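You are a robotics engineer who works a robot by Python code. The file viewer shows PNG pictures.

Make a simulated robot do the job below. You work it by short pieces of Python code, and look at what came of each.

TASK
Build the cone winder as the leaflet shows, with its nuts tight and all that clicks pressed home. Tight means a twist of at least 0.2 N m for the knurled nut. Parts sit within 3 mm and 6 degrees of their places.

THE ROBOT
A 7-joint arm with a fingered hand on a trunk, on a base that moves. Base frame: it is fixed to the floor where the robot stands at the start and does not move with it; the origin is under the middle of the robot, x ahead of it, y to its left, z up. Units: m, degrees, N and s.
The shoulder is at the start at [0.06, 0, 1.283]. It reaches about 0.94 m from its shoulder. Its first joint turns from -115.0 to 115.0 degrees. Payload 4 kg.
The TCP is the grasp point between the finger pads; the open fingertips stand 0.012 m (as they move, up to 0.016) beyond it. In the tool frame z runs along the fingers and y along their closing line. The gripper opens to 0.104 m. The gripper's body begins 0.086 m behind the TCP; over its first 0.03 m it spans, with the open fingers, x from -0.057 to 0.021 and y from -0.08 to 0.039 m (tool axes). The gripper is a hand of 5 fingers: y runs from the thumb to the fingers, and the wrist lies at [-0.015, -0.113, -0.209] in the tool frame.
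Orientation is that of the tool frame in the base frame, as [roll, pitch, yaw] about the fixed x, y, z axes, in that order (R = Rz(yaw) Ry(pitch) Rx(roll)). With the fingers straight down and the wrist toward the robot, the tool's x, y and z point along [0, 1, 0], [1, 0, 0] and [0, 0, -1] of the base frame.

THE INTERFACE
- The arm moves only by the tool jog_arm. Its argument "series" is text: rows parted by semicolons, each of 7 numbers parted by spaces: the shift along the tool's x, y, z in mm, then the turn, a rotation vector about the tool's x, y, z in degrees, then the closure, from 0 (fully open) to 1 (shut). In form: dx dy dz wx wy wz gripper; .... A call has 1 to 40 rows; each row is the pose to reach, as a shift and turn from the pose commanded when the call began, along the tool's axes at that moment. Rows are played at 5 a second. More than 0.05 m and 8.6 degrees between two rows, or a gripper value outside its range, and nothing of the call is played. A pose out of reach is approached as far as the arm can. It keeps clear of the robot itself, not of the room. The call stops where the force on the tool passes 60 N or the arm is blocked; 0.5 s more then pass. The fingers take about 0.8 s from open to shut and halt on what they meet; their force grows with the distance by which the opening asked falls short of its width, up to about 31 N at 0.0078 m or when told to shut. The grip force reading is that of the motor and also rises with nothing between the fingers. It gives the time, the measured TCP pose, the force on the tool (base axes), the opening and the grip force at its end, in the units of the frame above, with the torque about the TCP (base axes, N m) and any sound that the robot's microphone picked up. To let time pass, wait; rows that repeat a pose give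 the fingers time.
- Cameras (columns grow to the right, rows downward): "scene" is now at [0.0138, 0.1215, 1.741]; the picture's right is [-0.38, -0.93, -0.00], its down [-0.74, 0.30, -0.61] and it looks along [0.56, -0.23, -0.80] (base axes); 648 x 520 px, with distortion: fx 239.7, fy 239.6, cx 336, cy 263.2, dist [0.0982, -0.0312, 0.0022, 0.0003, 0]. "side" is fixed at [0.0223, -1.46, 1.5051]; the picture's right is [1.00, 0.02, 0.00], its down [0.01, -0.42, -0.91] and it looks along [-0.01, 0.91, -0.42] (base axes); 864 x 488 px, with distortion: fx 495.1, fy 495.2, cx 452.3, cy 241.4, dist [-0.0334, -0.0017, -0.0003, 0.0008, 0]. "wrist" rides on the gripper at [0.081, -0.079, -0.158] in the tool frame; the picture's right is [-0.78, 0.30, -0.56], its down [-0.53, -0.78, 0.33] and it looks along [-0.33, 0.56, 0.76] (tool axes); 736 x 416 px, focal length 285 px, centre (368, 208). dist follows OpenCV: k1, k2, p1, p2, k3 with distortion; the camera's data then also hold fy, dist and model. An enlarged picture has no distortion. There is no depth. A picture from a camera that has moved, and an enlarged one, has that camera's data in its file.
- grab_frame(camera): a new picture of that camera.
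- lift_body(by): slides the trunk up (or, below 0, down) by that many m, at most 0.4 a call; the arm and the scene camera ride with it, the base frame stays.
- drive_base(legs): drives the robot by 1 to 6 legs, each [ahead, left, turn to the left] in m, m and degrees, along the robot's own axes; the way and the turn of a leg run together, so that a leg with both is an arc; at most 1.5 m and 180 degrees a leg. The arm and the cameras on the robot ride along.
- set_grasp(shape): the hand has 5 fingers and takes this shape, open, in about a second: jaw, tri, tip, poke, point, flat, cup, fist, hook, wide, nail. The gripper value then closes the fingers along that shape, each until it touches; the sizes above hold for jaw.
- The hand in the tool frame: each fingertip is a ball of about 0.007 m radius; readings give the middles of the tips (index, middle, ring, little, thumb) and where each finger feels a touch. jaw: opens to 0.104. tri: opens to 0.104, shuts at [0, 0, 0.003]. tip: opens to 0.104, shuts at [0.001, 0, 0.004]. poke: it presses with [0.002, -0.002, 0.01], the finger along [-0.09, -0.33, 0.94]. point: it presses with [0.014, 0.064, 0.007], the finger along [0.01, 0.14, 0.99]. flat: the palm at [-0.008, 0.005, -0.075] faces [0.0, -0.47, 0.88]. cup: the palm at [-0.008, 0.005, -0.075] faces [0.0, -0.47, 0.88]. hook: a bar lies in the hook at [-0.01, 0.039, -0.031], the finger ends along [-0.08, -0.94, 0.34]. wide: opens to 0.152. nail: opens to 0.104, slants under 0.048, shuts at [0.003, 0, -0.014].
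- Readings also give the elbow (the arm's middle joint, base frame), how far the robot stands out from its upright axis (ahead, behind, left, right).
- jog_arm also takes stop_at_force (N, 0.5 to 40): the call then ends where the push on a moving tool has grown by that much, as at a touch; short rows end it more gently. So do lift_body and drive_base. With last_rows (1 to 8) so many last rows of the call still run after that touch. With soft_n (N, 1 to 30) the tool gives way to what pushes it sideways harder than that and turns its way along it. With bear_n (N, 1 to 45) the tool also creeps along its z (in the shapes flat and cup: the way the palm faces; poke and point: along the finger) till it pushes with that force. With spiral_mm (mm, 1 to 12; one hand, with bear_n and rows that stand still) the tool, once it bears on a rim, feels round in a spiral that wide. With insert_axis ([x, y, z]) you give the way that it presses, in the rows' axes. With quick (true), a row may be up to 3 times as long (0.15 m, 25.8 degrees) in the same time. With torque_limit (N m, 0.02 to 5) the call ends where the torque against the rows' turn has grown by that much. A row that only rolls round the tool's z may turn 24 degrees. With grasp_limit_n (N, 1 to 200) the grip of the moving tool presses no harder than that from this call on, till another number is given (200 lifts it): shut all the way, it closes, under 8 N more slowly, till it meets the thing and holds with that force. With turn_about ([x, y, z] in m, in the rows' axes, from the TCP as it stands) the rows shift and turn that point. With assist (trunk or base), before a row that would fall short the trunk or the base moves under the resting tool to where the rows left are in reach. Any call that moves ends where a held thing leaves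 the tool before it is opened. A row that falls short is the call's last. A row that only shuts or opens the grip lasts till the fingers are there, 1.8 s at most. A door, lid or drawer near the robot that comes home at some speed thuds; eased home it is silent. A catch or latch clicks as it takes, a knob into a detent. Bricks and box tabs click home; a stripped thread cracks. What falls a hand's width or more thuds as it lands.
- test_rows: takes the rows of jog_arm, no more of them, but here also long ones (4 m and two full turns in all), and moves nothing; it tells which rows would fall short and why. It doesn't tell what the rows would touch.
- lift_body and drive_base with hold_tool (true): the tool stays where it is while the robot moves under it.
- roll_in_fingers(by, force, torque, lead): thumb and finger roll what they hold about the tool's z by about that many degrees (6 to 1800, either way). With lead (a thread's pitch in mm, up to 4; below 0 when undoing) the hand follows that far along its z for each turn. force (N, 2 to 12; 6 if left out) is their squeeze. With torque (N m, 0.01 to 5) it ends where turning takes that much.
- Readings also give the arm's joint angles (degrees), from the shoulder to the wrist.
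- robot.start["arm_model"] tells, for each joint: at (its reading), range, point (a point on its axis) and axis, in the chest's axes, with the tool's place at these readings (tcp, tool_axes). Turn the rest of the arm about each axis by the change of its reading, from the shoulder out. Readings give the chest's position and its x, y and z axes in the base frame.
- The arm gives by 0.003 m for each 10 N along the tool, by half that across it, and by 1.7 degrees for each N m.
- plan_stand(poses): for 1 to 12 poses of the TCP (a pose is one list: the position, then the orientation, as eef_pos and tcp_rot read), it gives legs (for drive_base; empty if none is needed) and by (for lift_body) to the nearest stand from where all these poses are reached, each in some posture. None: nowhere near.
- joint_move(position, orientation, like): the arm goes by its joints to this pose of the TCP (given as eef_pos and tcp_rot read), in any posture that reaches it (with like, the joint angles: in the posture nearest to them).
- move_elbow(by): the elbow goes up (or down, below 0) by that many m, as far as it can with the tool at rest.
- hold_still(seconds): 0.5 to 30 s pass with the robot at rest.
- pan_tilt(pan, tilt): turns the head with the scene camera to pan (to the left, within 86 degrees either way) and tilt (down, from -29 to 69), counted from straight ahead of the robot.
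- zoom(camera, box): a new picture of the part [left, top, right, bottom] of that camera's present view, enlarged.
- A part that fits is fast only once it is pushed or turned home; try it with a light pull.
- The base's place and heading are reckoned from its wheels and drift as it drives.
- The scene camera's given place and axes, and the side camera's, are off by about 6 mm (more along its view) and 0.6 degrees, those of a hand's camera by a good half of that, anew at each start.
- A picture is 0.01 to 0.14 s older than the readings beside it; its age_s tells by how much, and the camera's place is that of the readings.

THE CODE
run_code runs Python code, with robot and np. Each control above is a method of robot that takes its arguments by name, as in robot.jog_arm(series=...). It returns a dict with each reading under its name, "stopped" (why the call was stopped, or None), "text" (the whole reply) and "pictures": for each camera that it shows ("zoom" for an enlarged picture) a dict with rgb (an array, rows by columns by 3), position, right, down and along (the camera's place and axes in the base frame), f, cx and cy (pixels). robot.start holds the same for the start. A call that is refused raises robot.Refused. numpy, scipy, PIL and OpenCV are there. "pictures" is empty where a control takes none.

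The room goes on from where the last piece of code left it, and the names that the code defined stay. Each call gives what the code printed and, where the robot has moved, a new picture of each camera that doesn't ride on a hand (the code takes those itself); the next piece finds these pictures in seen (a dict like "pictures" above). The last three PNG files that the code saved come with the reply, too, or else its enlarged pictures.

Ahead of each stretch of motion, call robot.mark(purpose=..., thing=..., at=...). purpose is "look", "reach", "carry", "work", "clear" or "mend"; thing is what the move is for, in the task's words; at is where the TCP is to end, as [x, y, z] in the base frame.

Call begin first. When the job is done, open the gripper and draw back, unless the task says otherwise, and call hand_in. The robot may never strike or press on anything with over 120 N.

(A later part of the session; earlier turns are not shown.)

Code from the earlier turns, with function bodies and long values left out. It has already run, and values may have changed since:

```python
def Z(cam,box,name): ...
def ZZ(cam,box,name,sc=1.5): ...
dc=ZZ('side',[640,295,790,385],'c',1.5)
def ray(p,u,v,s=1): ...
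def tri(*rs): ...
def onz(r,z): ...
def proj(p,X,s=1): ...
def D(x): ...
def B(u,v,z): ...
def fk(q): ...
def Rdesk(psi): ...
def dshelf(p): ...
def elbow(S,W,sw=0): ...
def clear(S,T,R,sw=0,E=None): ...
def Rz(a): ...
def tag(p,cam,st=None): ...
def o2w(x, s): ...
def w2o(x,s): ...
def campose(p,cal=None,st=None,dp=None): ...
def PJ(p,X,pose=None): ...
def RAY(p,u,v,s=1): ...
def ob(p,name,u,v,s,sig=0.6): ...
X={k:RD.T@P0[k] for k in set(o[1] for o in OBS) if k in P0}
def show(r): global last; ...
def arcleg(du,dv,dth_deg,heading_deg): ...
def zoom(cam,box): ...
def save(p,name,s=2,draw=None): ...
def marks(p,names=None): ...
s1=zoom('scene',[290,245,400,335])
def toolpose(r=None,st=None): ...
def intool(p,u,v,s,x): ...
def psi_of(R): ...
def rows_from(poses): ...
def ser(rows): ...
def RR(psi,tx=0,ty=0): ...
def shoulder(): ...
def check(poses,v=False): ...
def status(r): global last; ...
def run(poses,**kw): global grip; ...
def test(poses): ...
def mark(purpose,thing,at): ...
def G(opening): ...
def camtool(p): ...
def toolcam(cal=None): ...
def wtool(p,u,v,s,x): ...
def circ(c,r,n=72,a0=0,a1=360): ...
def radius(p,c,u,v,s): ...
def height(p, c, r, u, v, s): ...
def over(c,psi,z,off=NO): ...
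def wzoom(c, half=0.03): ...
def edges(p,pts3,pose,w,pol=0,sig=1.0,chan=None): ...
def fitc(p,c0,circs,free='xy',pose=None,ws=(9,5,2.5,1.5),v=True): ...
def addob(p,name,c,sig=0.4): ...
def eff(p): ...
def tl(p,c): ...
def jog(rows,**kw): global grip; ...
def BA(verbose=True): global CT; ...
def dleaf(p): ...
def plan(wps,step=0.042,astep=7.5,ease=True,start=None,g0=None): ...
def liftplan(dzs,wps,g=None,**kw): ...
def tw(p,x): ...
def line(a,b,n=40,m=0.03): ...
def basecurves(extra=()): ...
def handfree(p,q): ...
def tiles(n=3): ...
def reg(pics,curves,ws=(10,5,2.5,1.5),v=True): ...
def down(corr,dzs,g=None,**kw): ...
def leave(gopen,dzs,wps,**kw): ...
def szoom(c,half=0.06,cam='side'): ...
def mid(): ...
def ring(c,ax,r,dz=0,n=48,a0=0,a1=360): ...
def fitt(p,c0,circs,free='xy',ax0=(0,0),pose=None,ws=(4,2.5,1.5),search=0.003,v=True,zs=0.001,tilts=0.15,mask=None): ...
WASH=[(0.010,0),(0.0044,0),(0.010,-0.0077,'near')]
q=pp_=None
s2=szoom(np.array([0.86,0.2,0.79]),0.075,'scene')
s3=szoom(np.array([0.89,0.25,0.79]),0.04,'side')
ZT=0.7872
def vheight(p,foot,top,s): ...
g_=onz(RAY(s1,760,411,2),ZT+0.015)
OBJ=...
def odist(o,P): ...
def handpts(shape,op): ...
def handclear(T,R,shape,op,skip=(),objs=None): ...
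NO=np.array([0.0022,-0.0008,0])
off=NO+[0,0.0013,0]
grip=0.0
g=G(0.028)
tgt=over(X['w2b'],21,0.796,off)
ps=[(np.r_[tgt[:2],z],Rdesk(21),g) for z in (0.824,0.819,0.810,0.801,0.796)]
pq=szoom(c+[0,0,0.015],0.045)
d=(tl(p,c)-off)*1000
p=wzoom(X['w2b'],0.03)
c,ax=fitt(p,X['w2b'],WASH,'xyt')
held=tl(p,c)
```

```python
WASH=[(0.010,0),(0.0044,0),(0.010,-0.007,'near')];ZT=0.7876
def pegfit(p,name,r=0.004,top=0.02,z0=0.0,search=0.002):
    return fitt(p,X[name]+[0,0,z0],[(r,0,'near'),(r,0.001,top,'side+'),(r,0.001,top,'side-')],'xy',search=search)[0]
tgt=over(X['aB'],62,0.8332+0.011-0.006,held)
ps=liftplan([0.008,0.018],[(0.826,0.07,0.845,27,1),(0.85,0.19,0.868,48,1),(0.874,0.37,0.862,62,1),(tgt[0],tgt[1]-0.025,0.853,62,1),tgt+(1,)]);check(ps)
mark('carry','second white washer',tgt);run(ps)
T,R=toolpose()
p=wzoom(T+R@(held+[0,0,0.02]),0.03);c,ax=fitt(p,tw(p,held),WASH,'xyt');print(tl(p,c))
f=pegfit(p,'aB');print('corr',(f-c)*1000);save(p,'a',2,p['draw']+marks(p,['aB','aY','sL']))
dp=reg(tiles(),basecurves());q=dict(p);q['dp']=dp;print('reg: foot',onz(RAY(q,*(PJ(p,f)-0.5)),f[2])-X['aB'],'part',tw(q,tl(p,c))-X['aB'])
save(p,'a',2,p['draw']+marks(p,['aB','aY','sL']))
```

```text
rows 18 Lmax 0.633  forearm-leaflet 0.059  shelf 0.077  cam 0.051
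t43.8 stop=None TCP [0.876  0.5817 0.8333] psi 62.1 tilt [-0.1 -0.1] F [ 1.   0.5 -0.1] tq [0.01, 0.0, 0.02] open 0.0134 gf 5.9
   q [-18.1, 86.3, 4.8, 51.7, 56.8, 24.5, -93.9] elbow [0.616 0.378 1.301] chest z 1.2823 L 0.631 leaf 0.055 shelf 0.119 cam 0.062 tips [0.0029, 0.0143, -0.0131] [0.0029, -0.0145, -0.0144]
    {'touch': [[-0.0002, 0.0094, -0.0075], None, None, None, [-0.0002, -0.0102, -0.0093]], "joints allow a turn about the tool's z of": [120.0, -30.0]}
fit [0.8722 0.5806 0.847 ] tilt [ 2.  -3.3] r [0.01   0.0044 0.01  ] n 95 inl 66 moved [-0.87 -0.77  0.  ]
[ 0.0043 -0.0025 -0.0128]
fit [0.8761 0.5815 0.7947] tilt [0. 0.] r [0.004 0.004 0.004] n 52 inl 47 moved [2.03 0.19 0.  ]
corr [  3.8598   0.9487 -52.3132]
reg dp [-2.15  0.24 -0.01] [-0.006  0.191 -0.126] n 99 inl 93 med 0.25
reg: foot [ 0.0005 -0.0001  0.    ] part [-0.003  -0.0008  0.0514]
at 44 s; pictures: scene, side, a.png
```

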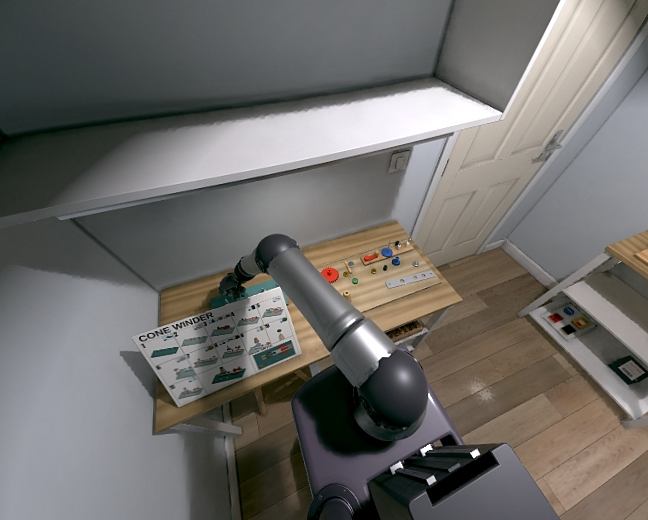

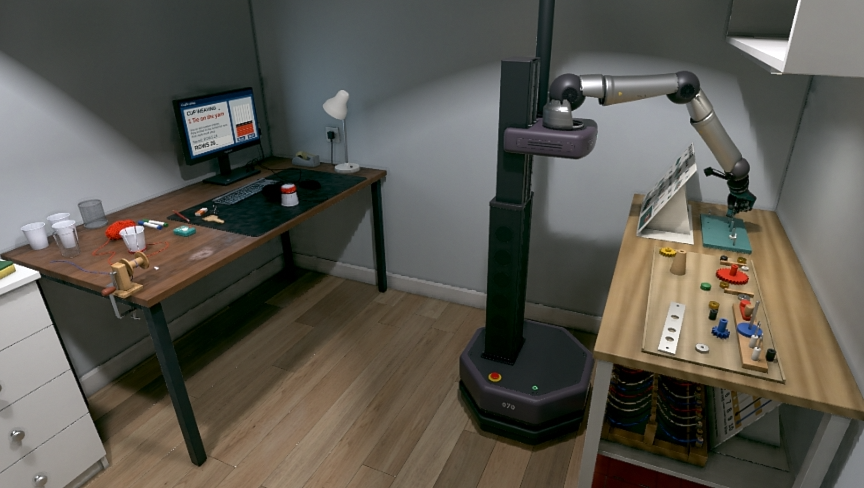

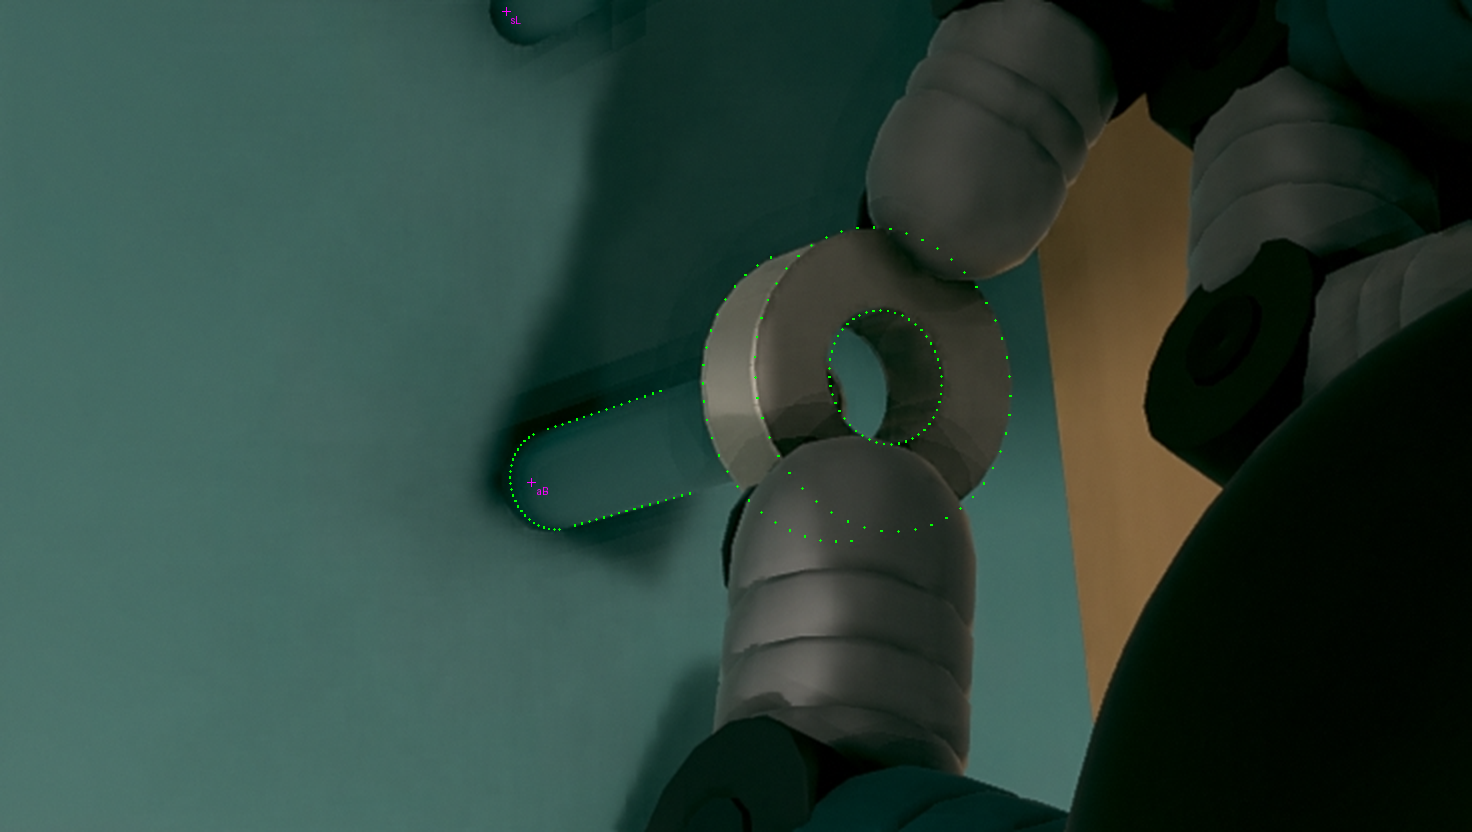

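```python
p['draw']=[]
c2,ax=fitt(p,c,WASH,'xyzt',search=0,zs=0.01,ws=(3,2,1.5,1.5));print(tl(p,c2))
pq=szoom(c,0.035);save(pq,'b',1.5,marks(pq,['aBT','aYT'])+[(PJ(pq,ring(tw(q,tl(p,c2)),ax,0.01,dz)),(0,255,0)) for dz in(0,-0.007)])
print(tw(q,tl(p,c2))-X['aB'],(f-c2)*1000)
ps_=szoom(c,0.035,'scene');save(ps_,'a',1.5,marks(ps_,['aBT','aYT'])+[(PJ(ps_,ring(tw(q,tl(p,c2)),ax,0.01,dz)),(0,255,0)) for dz in(0,-0.007)])
```

```text
fit [0.8719 0.5805 0.8475] tilt [ 2.  -3.1] r [0.01   0.0044 0.01  ] n 91 inl 70 moved [-0.32 -0.1   0.45]
[ 0.0045 -0.0028 -0.0133]
[-0.0033 -0.001   0.0519] [  4.1794   1.0529 -52.7607]
at 44 s; pictures: b.png, a.png
```

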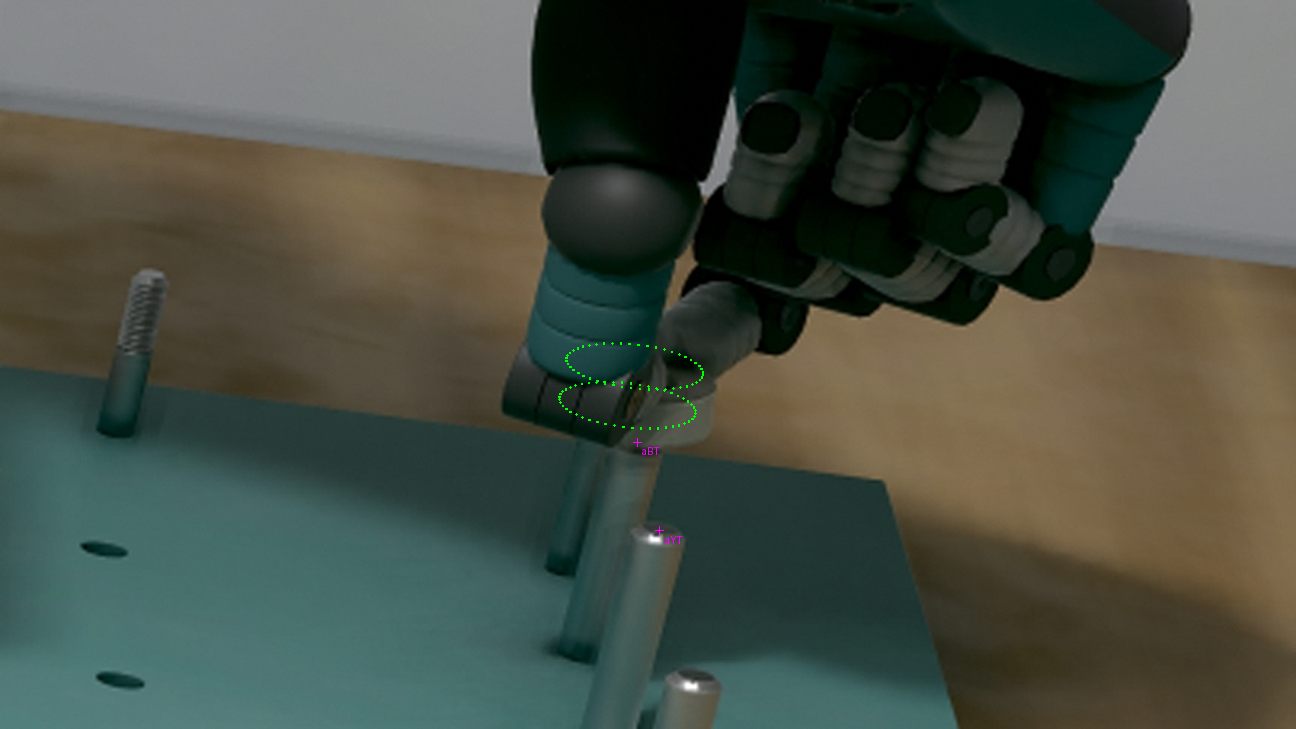

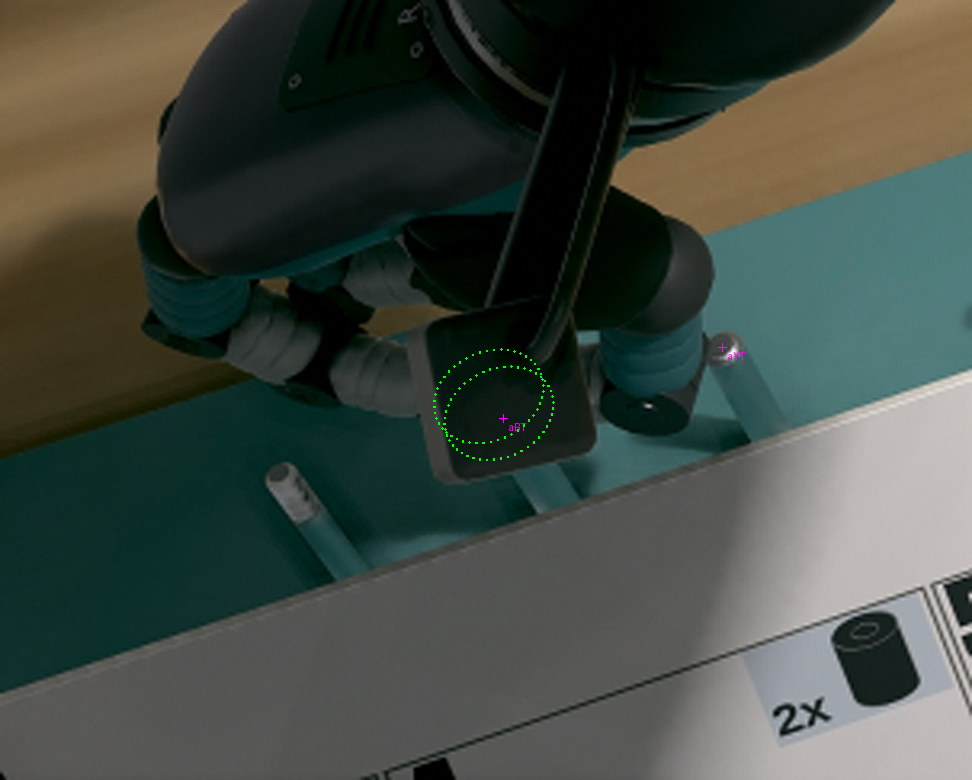

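```python
mark('carry','second white washer',(0.877,0.582,0.814))
r=down((0.0012,0.0005),[1,3,6,9,13,17,20],stop_at_force=4)
T,R=toolpose();p=wzoom(T+R@(held+[0,0,0.01]),0.03);save(p,'a',1.2,marks(p,['aB','aBT']))
```

```text
t45.3 stop=stopped in row 5: the force on the tool changed by as much as was asked; the commanded pose now lies on the row's line, as far along as the tool got TCP [0.8772 0.5829 0.8314] psi 62.1 tilt [-0.1 -0.1] F [-1.   0.   0.3] tq [-0.03, 0.01, -0.01] open 0.0134 gf 6.0
   q [-18.1, 87.0, 4.9, 50.8, 56.4, 24.6, -93.6] elbow [0.617 0.377 1.299] chest z 1.2822 L 0.633 leaf 0.054 shelf 0.120 cam 0.064 tips [0.0029, 0.0143, -0.0131] [0.0029, -0.0158, -0.0157]
    {'touch': [[0.0003, 0.0082, -0.0096], None, None, None, [0.0005, -0.0101, -0.0083]], "joints allow a turn about the tool's z of": [120.0, -30.0], 'stopped in row 5': "the force on the tool changed by as much as was asked; the commanded pose now lies on the row's line, as far along as the tool got"}
at 45 s; pictures: scene, side, a.png
```

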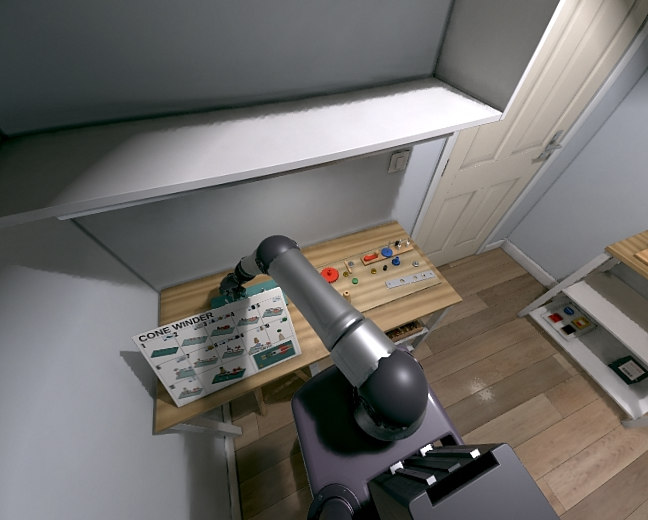

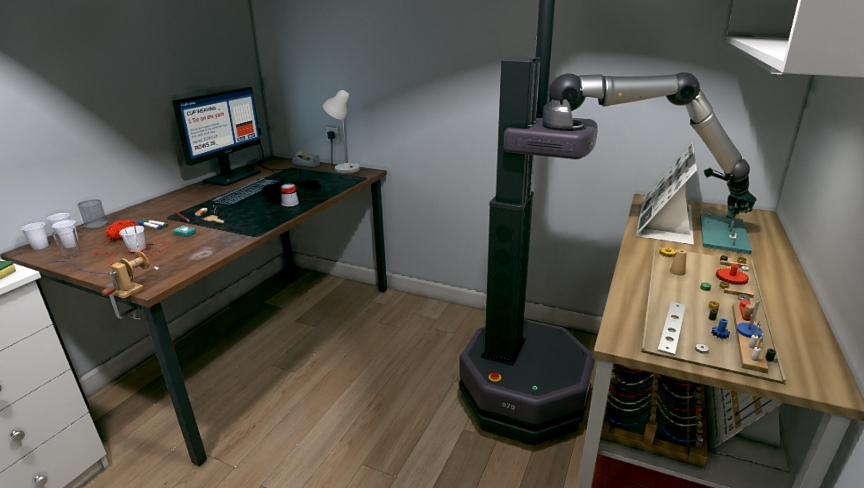

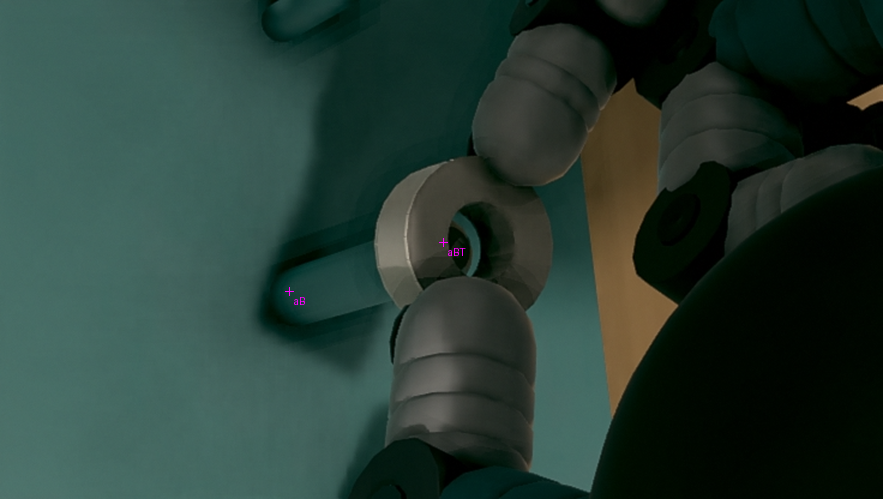

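```python
T,R=toolpose();p=wzoom(T+R@(held+[0,0,0.01]),0.01)
p['rgb0']=p['rgb'].copy()
def bright(p,gam=0.55):
    q=dict(p);a=p['rgb'].astype(float)/255;a=a**gam;lo,hi=np.percentile(a,[0.5,99.8]);q['rgb']=(np.clip((a-lo)/(hi-lo),0,1)*255).astype(np.uint8);return q
h2_=held+[0,0,0.002]
c,ax=fitt(p,tw(p,h2_),WASH,'xyt');f=pegfit(p,'aB');print(tl(p,c),(f-c)*1000)
save(bright(p),'a',2,[(PJ(p,circ(f+[0,0,0.0385],0.0027)),(255,0,0)),(PJ(p,circ(f+[0,0,0.0372],0.004)),(255,0,0)),(PJ(p,ring(c,ax,0.0044,-0.007)),(0,255,0)),(PJ(p,ring(c,ax,0.0044,0)),(0,255,0))])
pq=szoom(c,0.025);save(bright(pq),'b',1.5,[(PJ(pq,circ(X['aBT']+[0,0,dz],r_)),(0,255,0)) for dz,r_ in((-0.0013,0.004),(0.007,0.0101))])
```

```text
fit [0.8739 0.5802 0.8407] tilt [ 1.4 -0.6] r [0.01   0.0044 0.01  ] n 73 inl 60 moved [-0.08 -0.46  0.  ]
fit [0.8755 0.5807 0.7947] tilt [0. 0.] r [0.004 0.004 0.004] n 56 inl 54 moved [ 1.47 -0.58  0.  ]
[ 0.0037 -0.0019 -0.0108] [  1.663    0.5261 -45.9991]
at 45 s; pictures: a.png, b.png
```

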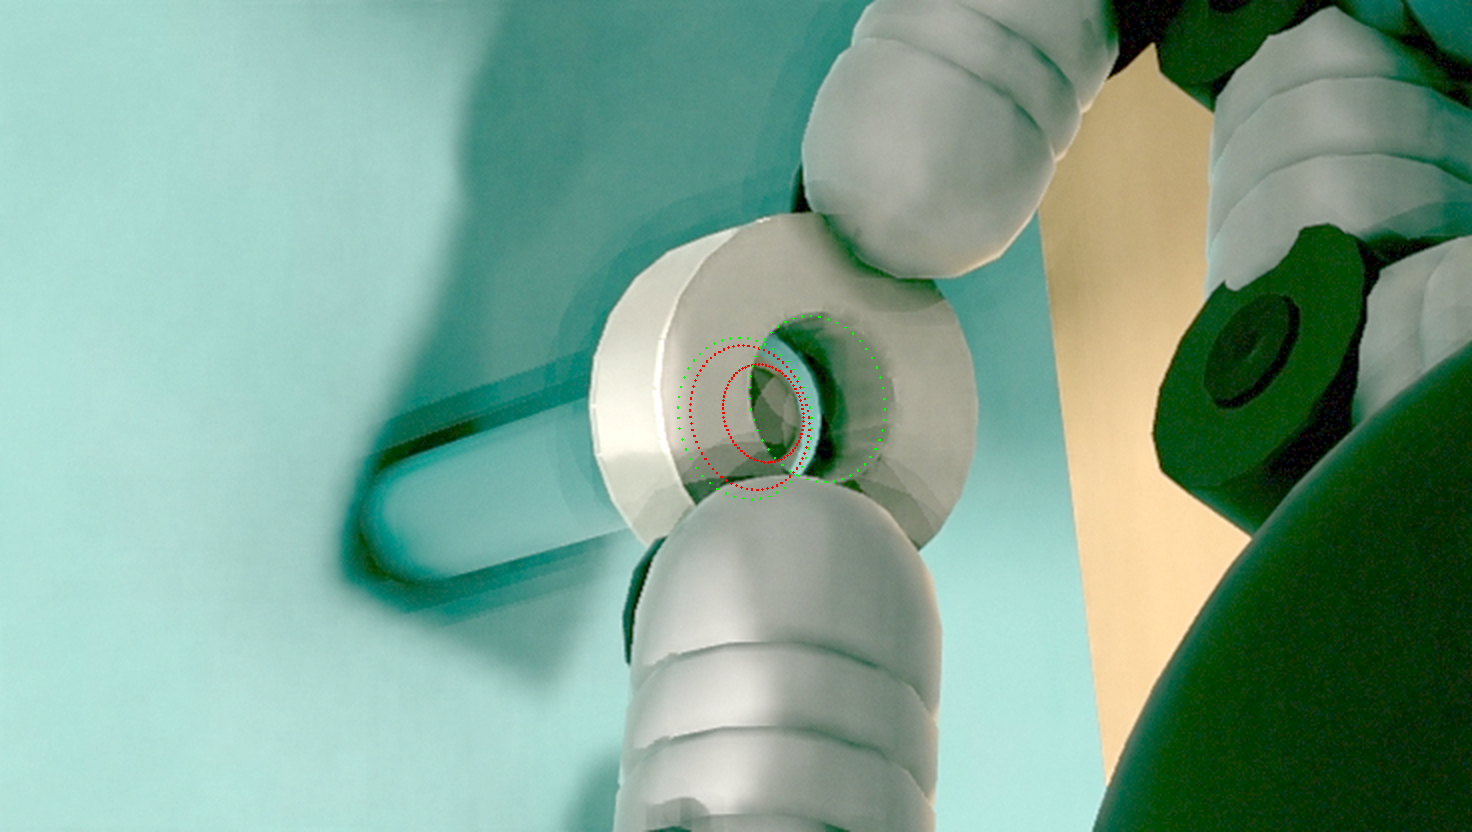

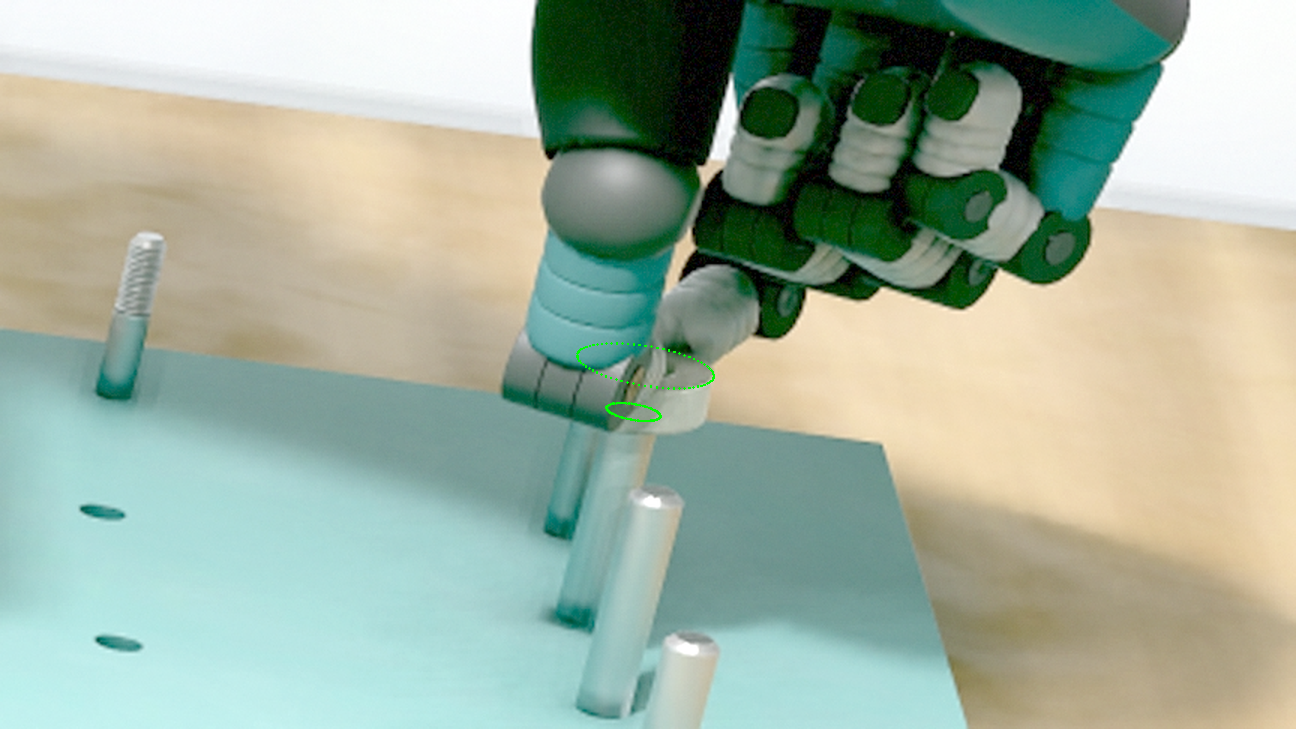

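```python
def wiggle(r=0.6,n=6,bear=3,g=None,**kw):
    g=grip if g is None else g
    rows=[[r*np.cos(a),r*np.sin(a),0,0,0,0,g] for a in np.linspace(0,2*np.pi,n-1,endpoint=False)]+[[0,0,0,0,0,0,g]]
    return jog(rows,bear_n=bear,**kw)
r=wiggle(0.6,7)
T,R=toolpose();p=wzoom(T+R@(held+[0,0,0.01]),0.03);save(bright(p),'a',1.2,marks(p,['aB','aBT']))
```

```text
t47.2 stop=None TCP [0.8776 0.5811 0.8227] psi 62.1 tilt [-0.1 -0.1] F [-0.9 -1.3  0.4] tq [0.0, 0.01, -0.01] open 0.0133 gf 6.2
   q [-18.1, 88.3, 5.0, 49.7, 56.3, 24.5, -93.8] elbow [0.62  0.38  1.294] chest z 1.2823 L 0.636 leaf 0.050 shelf 0.121 cam 0.069 tips [0.0029, 0.0143, -0.0131] [0.0019, -0.0162, -0.0147]
    {'touch': [[0.0005, 0.009, -0.0079], None, None, None, [0.0007, -0.0095, -0.0091]], "joints allow a turn about the tool's z of": [120.0, -30.0]}
at 47 s; pictures: scene, side, a.png
```

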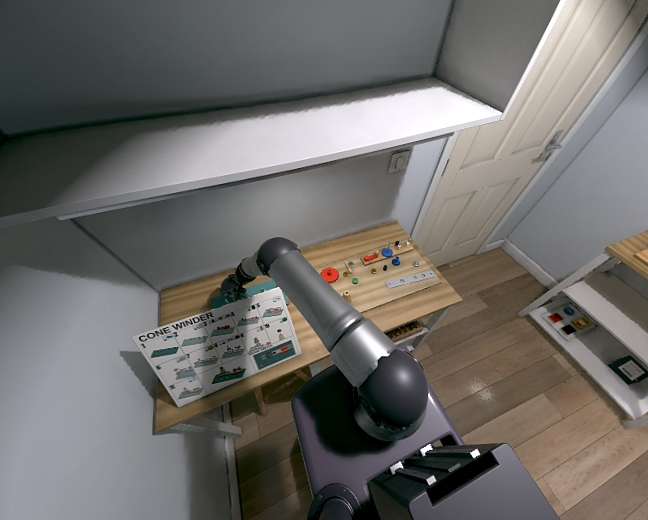

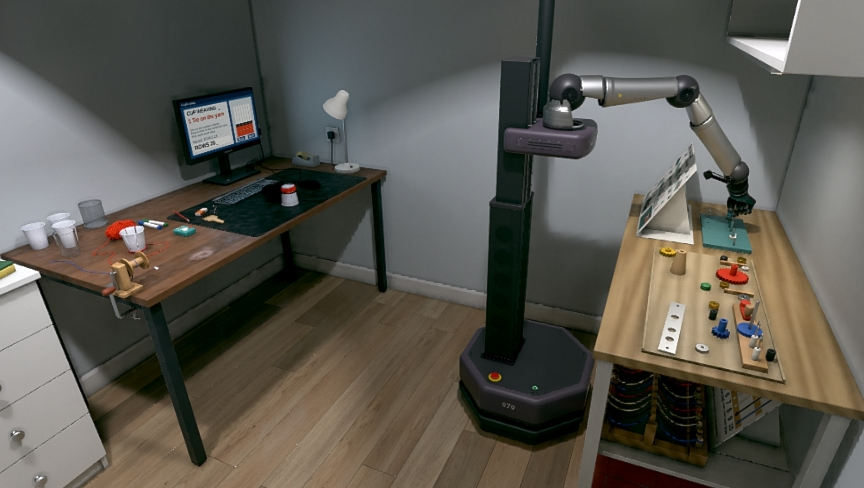

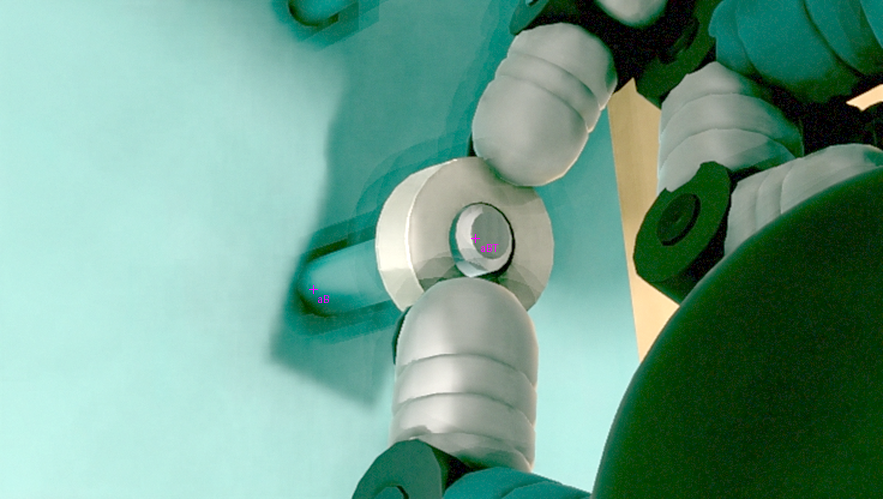

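```python
T,R=toolpose();g=G(0.028)
for psi in(15,20,25): print(psi,handclear(over(X['w1'],psi,ZT-0.0054,off)[:3],Rdesk(psi),'nail',0.028,['w1']))
del OBJ['w2']
down((0,0),[4,9])
tgt=over(X['w1'],22,0.798,off)
ps=leave(g,[0.012,0.030],[(0.876,0.55,0.857,62,g),(0.878,0.40,0.86,58,g),(0.889,0.275,0.85,30,g),(tgt[0],tgt[1],0.815,22,g),tgt+(g,)]);check(ps)
print(min(handclear(t,R_,'nail',0.028) for t,R_,_ in ps))
mark('reach','third white washer',tgt);run(ps)
p=wzoom(X['w1'],0.035);c,ax=fitt(p,X['w1'],WASH,'xy');print(tl(p,c),mid());save(p,'a',1.5,p['draw'])
pq=szoom(c+[0,0,0.015],0.045);save(pq,'b',1.2)
```

```text
15 [(np.float64(-2.0), 'rim', 'index'), (np.float64(7.7), 'bar1', 'thumb'), (np.float64(9.3), 'redg', 'thumb')]
20 [(np.float64(-1.7), 'rim', 'index'), (np.float64(5.9), 'redg', 'thumb'), (np.float64(7.6), 'bar1', 'index')]
25 [(np.float64(-1.4), 'rim', 'index'), (np.float64(2.8), 'redg', 'thumb'), (np.float64(6.6), 'bar1', 'index')]
t48.0 stop=None TCP [0.8772 0.581  0.8125] psi 62.1 tilt [-0.1 -0.1] F [-2.8  0.8  1.4] tq [-0.01, -0.02, -0.05] open 0.0134 gf 6.3
   q [-18.1, 89.8, 5.0, 48.0, 56.1, 24.7, -93.5] elbow [0.618 0.379 1.282] chest z 1.2823 L 0.640 leaf 0.043 shelf 0.130 cam 0.073 tips [0.0029, 0.0143, -0.0131] [0.0029, -0.0144, -0.0154]
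    {'touch': [[0.0003, 0.0092, -0.008], None, None, None, [0.0012, -0.0098, -0.0086]], "joints allow a turn about the tool's z of": [110.0, -30.0]}
rows 15 Lmax 0.640  forearm-leaflet 0.042  shelf 0.074  cam 0.050
[(np.float64(12.5), 'w1', 'index'), (np.float64(12.6), 'bar1', 'index'), (np.float64(13.5), 'rim', 'index')]
code12:27: RuntimeWarning: invalid value encountered in arccos
  j6=np.degrees(np.arccos((W-E)@(R@np.array([0,0.6,0.8]))/0.35))
t52.3 stop=None TCP [0.8948 0.2392 0.8012] psi 22.1 tilt [ 0.1 -0.2] F [ 0.1  0.3 -1.2] tq [-0.02, 0.01, -0.02] open 0.0276 gf 0.0
   q [27.3, 88.2, 28.8, 68.2, 69.7, 0.5, -124.2] elbow [0.596 0.106 1.291] chest z 1.28 L 0.581 leaf 0.191 shelf 0.142 cam 0.146 tips [0.0023, 0.0207, -0.013] [0.0023, -0.022, -0.0144]
    {"joints allow a turn about the tool's z of": [0.0, 0.0]}
fit [0.8911 0.2436 0.7946] tilt [0. 0.] r [0.01   0.0044 0.01  ] n 105 inl 92 moved [-0.89  0.81  0.  ]
[ 0.0047 -0.0008  0.004 ] [ 0.0023 -0.0006 -0.0137]
at 52 s; pictures: scene, side, a.png, b.png
```

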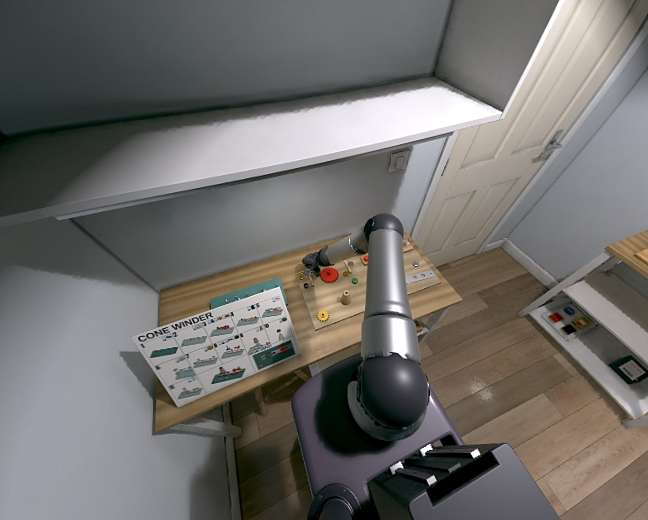

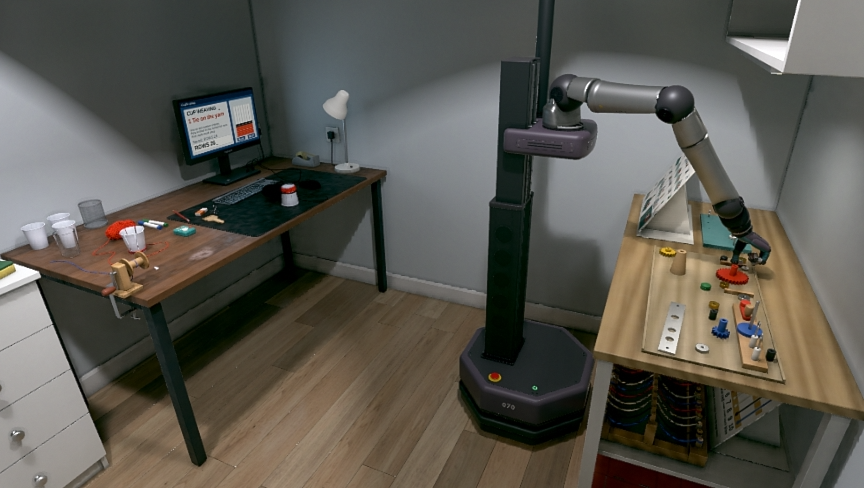

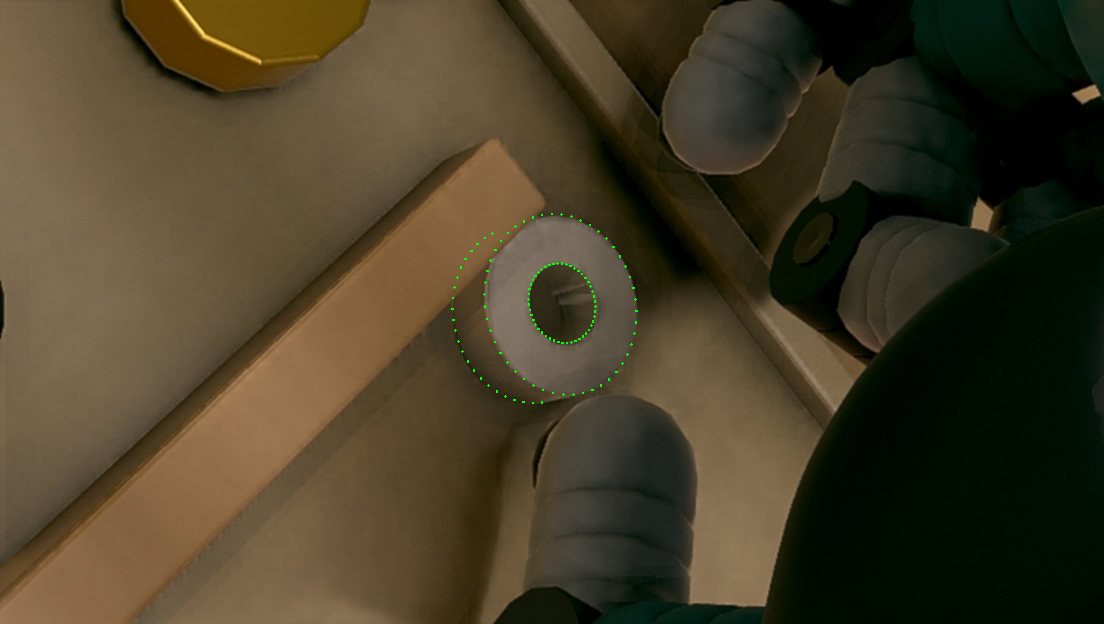

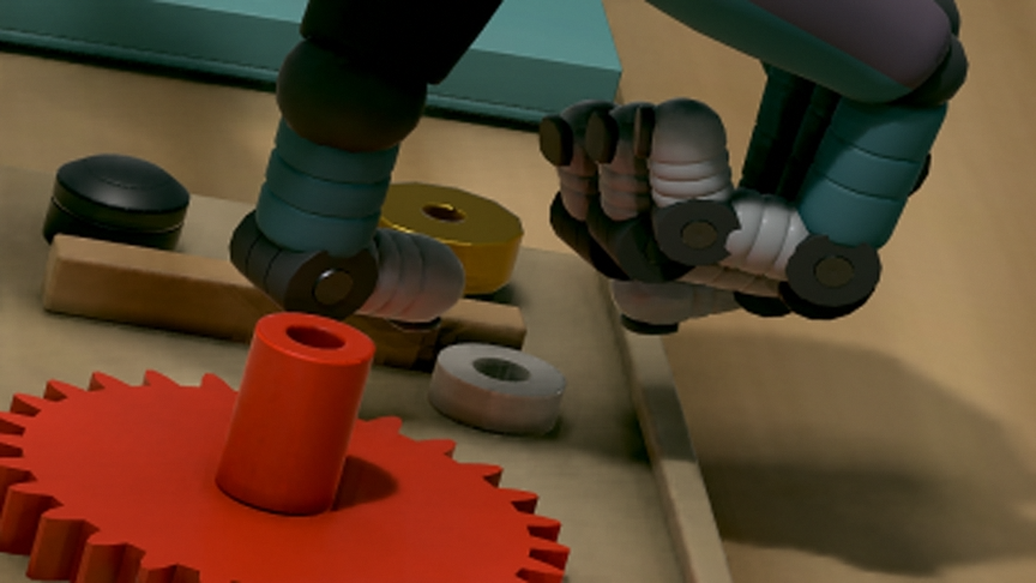

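```python
d=(tl(p,c)-off-[0,0.0004,0])*1000;print(d)
jog([[d[0],d[1],5,0,0,0,grip],[d[0],d[1],12.5,0,0,0,grip]])
jog([[0,0,0,0,0,0,grip]]*4,bear_n=3)
jog([[0,0,0,0,0,0,1]]*2,bear_n=3,grasp_limit_n=6)
p=wzoom(X['w1'],0.03);c,ax=fitt(p,X['w1'],WASH,'xyt');held=tl(p,c);print(held,eff(p)[0]);save(bright(p),'a',1.5,p['draw'])
```

```text
[ 2.5135 -1.6799  3.9784]
t54.0 stop=None TCP [0.8912 0.2439 0.7873] psi 22.1 tilt [ 0.1 -0.2] F [ 0.1 -0.8 -0.3] tq [0.04, 0.01, 0.01] open 0.0276 gf 0.1
   q [29.0, 91.1, 32.3, 67.4, 67.1, -1.8, -125.7] elbow [0.594 0.099 1.274] chest z 1.2799 L 0.584 leaf 0.187 shelf 0.153 cam 0.146 tips [0.0023, 0.0207, -0.013] [0.0023, -0.022, -0.0144]
    {"joints allow a turn about the tool's z of": [0.0, 0.0]}
t55.0 stop=None TCP [0.8908 0.2436 0.7848] psi 22.1 tilt [ 0.  -0.2] F [-0.9  1.1  2.9] tq [-0.01, -0.07, 0.0] open 0.0281 gf 0.1
   q [28.9, 91.7, 32.4, 66.7, 66.8, -1.6, -125.7] elbow [0.592 0.102 1.271] chest z 1.28 L 0.585 leaf 0.187 shelf 0.158 cam 0.147 tips [0.0026, 0.0212, -0.0139] [0.0023, -0.022, -0.0144]
    {'mean force': [-0.05, 0.09, 0.85], 'touch': [[0.0016, 0.0267, -0.0093], None, None, None, None], "joints allow a turn about the tool's z of": [0.0, -70.0]}
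t56.9 stop=None TCP [0.8901 0.2436 0.7826] psi 22.1 tilt [ 0.  -0.2] F [-0.   0.1  2.5] tq [-0.02, -0.04, -0.01] open 0.0146 gf 5.8
   q [29.0, 91.8, 32.5, 66.7, 66.7, -1.8, -125.8] elbow [0.59  0.099 1.269] chest z 1.2799 L 0.585 leaf 0.188 shelf 0.160 cam 0.147 tips [0.0033, 0.0138, -0.0138] [0.003, -0.0147, -0.0143]
    {'mean force': [0.01, 0.05, 2.76], 'touch': [[0.0009, 0.009, -0.009], None, None, None, [0.0019, -0.0093, -0.0112]], "joints allow a turn about the tool's z of": [0.0, -70.0]}
fit [0.8904 0.2425 0.7946] tilt [-1.3 -0.7] r [0.01   0.0044 0.01  ] n 88 inl 73 moved [-1.65 -0.32  0.  ]
[-0.0001 -0.0002 -0.0109] [0.8905 0.2426 0.7837]
at 57 s; pictures: scene, side, a.png
```

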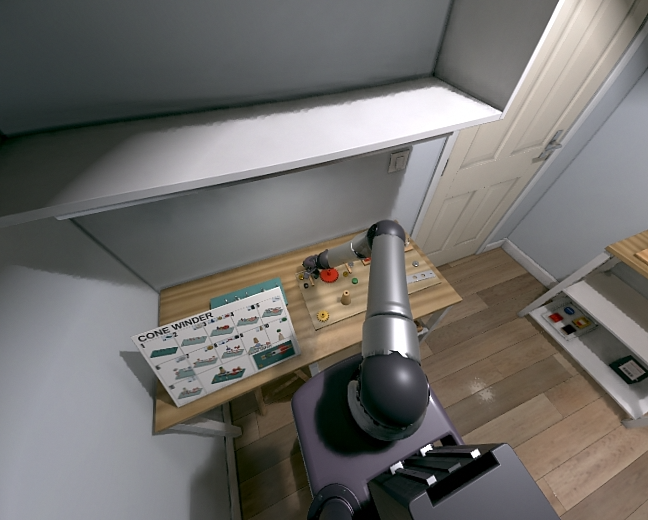

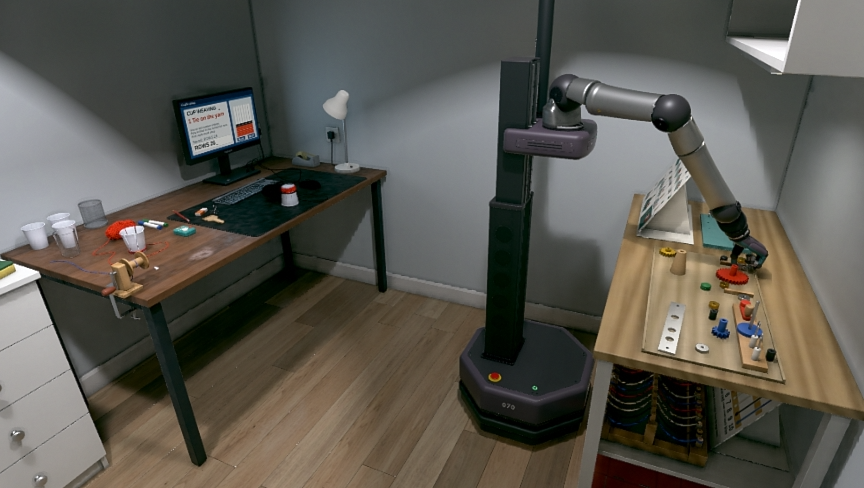

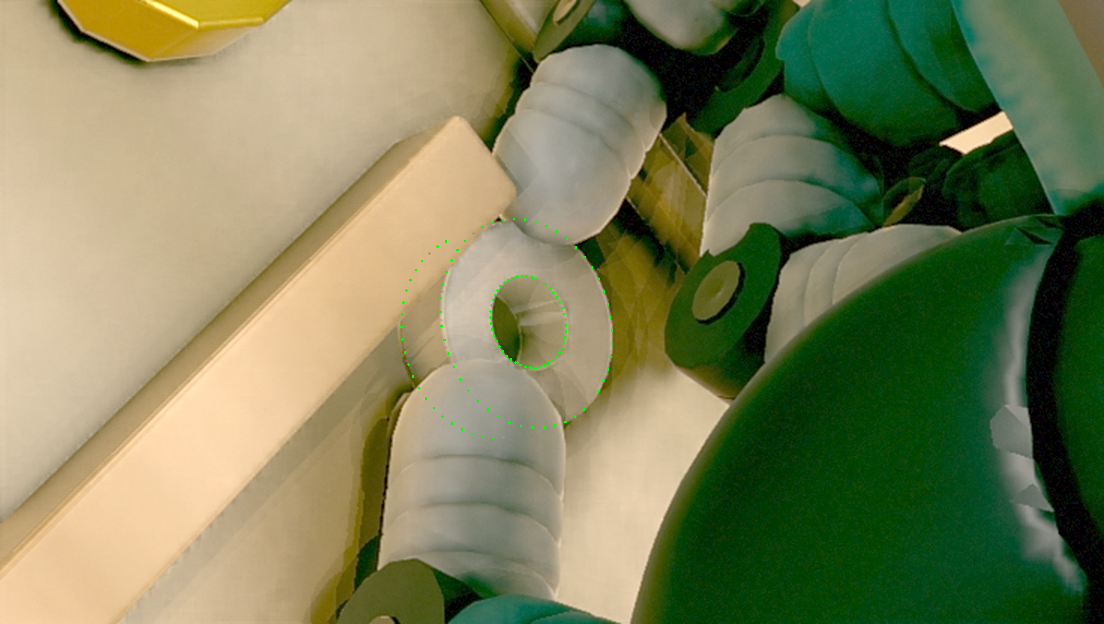

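```python
import warnings;warnings.filterwarnings('ignore')
def check(poses,sws=(0,)):
    S=shoulder()
    for sw in sws:
        a=np.array([clear(S,t,R,sw) for t,R,g in poses])
        print('sw',sw,'rows',len(poses),'Lmax %.3f  forearm-leaflet %.3f  shelf %.3f  cam %.3f'%(np.nanmax(a[:,0]),np.nanmin(a[:,1]),np.nanmin(a[:,2]),np.nanmin(a[:,3])))
tgt=over(X['aY'],62,0.8332+0.012-0.004,held+[0.001,0,0])
ps=liftplan([0.008,0.018],[(0.888,0.265,0.84,28,1),(0.878,0.38,0.862,56,1),(tgt[0],tgt[1]-0.025,0.855,62,1),tgt+(1,)]);check(ps,(0,33));test(ps)
mark('carry','third white washer',tgt);run(ps)
def look_place(name,circs,h,peg=dict(),half=0.02,free='xyt'):
    global p,pq,c,f,ax
    T,R=toolpose()
    p=wzoom(T+R@(h+[0,0,0.015]),half);c,ax=fitt(p,tw(p,h),circs,free);print('held',tl(p,c))
    f=pegfit(p,name,**peg);print('corr mm',(f-c)[:2]*1000,'bottom z',c[2]+circs[-1][1])
    save(bright(p),'a',1.5,p['draw'])
    pq=szoom(c,0.025);cw=c-(f-X[name])*[1,1,0]
    save(bright(pq),'b',1.2,[(PJ(pq,ring(cw,ax,k[0],k[1])),(0,255,0)) for k in (circs[0],circs[-1])]+[(PJ(pq,circ(X[name+'T']-[0,0,0.0013],peg.get('r',0.004),24)),(255,0,0))])
look_place('aY',WASH,held)
```

```text
sw 0 rows 13 Lmax 0.616  forearm-leaflet 0.062  shelf 0.076  cam 0.048
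sw 33 rows 13 Lmax 0.616  forearm-leaflet 0.061  shelf 0.095  cam 0.048
test: every row is in reach
fingertips at the last pose, as now bent (base frame): [[1.02, 0.185, 0.855], [1.014, 0.164, 0.897], [1.023, 0.151, 0.905], [1.03, 0.142, 0.91], [0.998, 0.166, 0.856]]
t60.5 stop=None TCP [0.8741 0.5403 0.8387] psi 62.0 tilt [0.1 0.1] F [-0.1  0.8 -0.2] tq [0.02, -0.03, 0.0] open 0.0133 gf 6.1
   q [-12.4, 83.7, 8.0, 57.2, 55.6, 24.2, -99.0] elbow [0.628 0.344 1.32 ] chest z 1.2803 L 0.617 leaf 0.062 shelf 0.099 cam 0.058 tips [0.0028, 0.0141, -0.0132] [0.003, -0.0147, -0.0143]
    {'touch': [[0.0005, 0.01, -0.0088], None, None, None, [0.0018, -0.0097, -0.0093]], "joints allow a turn about the tool's z of": [130.0, -40.0]}
fit [0.8741 0.5405 0.849 ] tilt [-2.  -1.4] r [0.01   0.0044 0.01  ] n 73 inl 55 moved [-0.8  -0.26  0.  ]
held [ 0.0005 -0.0008 -0.0109]
fit [0.8739 0.5411 0.7947] tilt [0. 0.] r [0.004 0.004 0.004] n 51 inl 47 moved [0.06 1.71 0.  ]
corr mm [-0.1937  0.6329] bottom z 0.8420378679419483
at 61 s; pictures: scene, side, a.png, b.png
```

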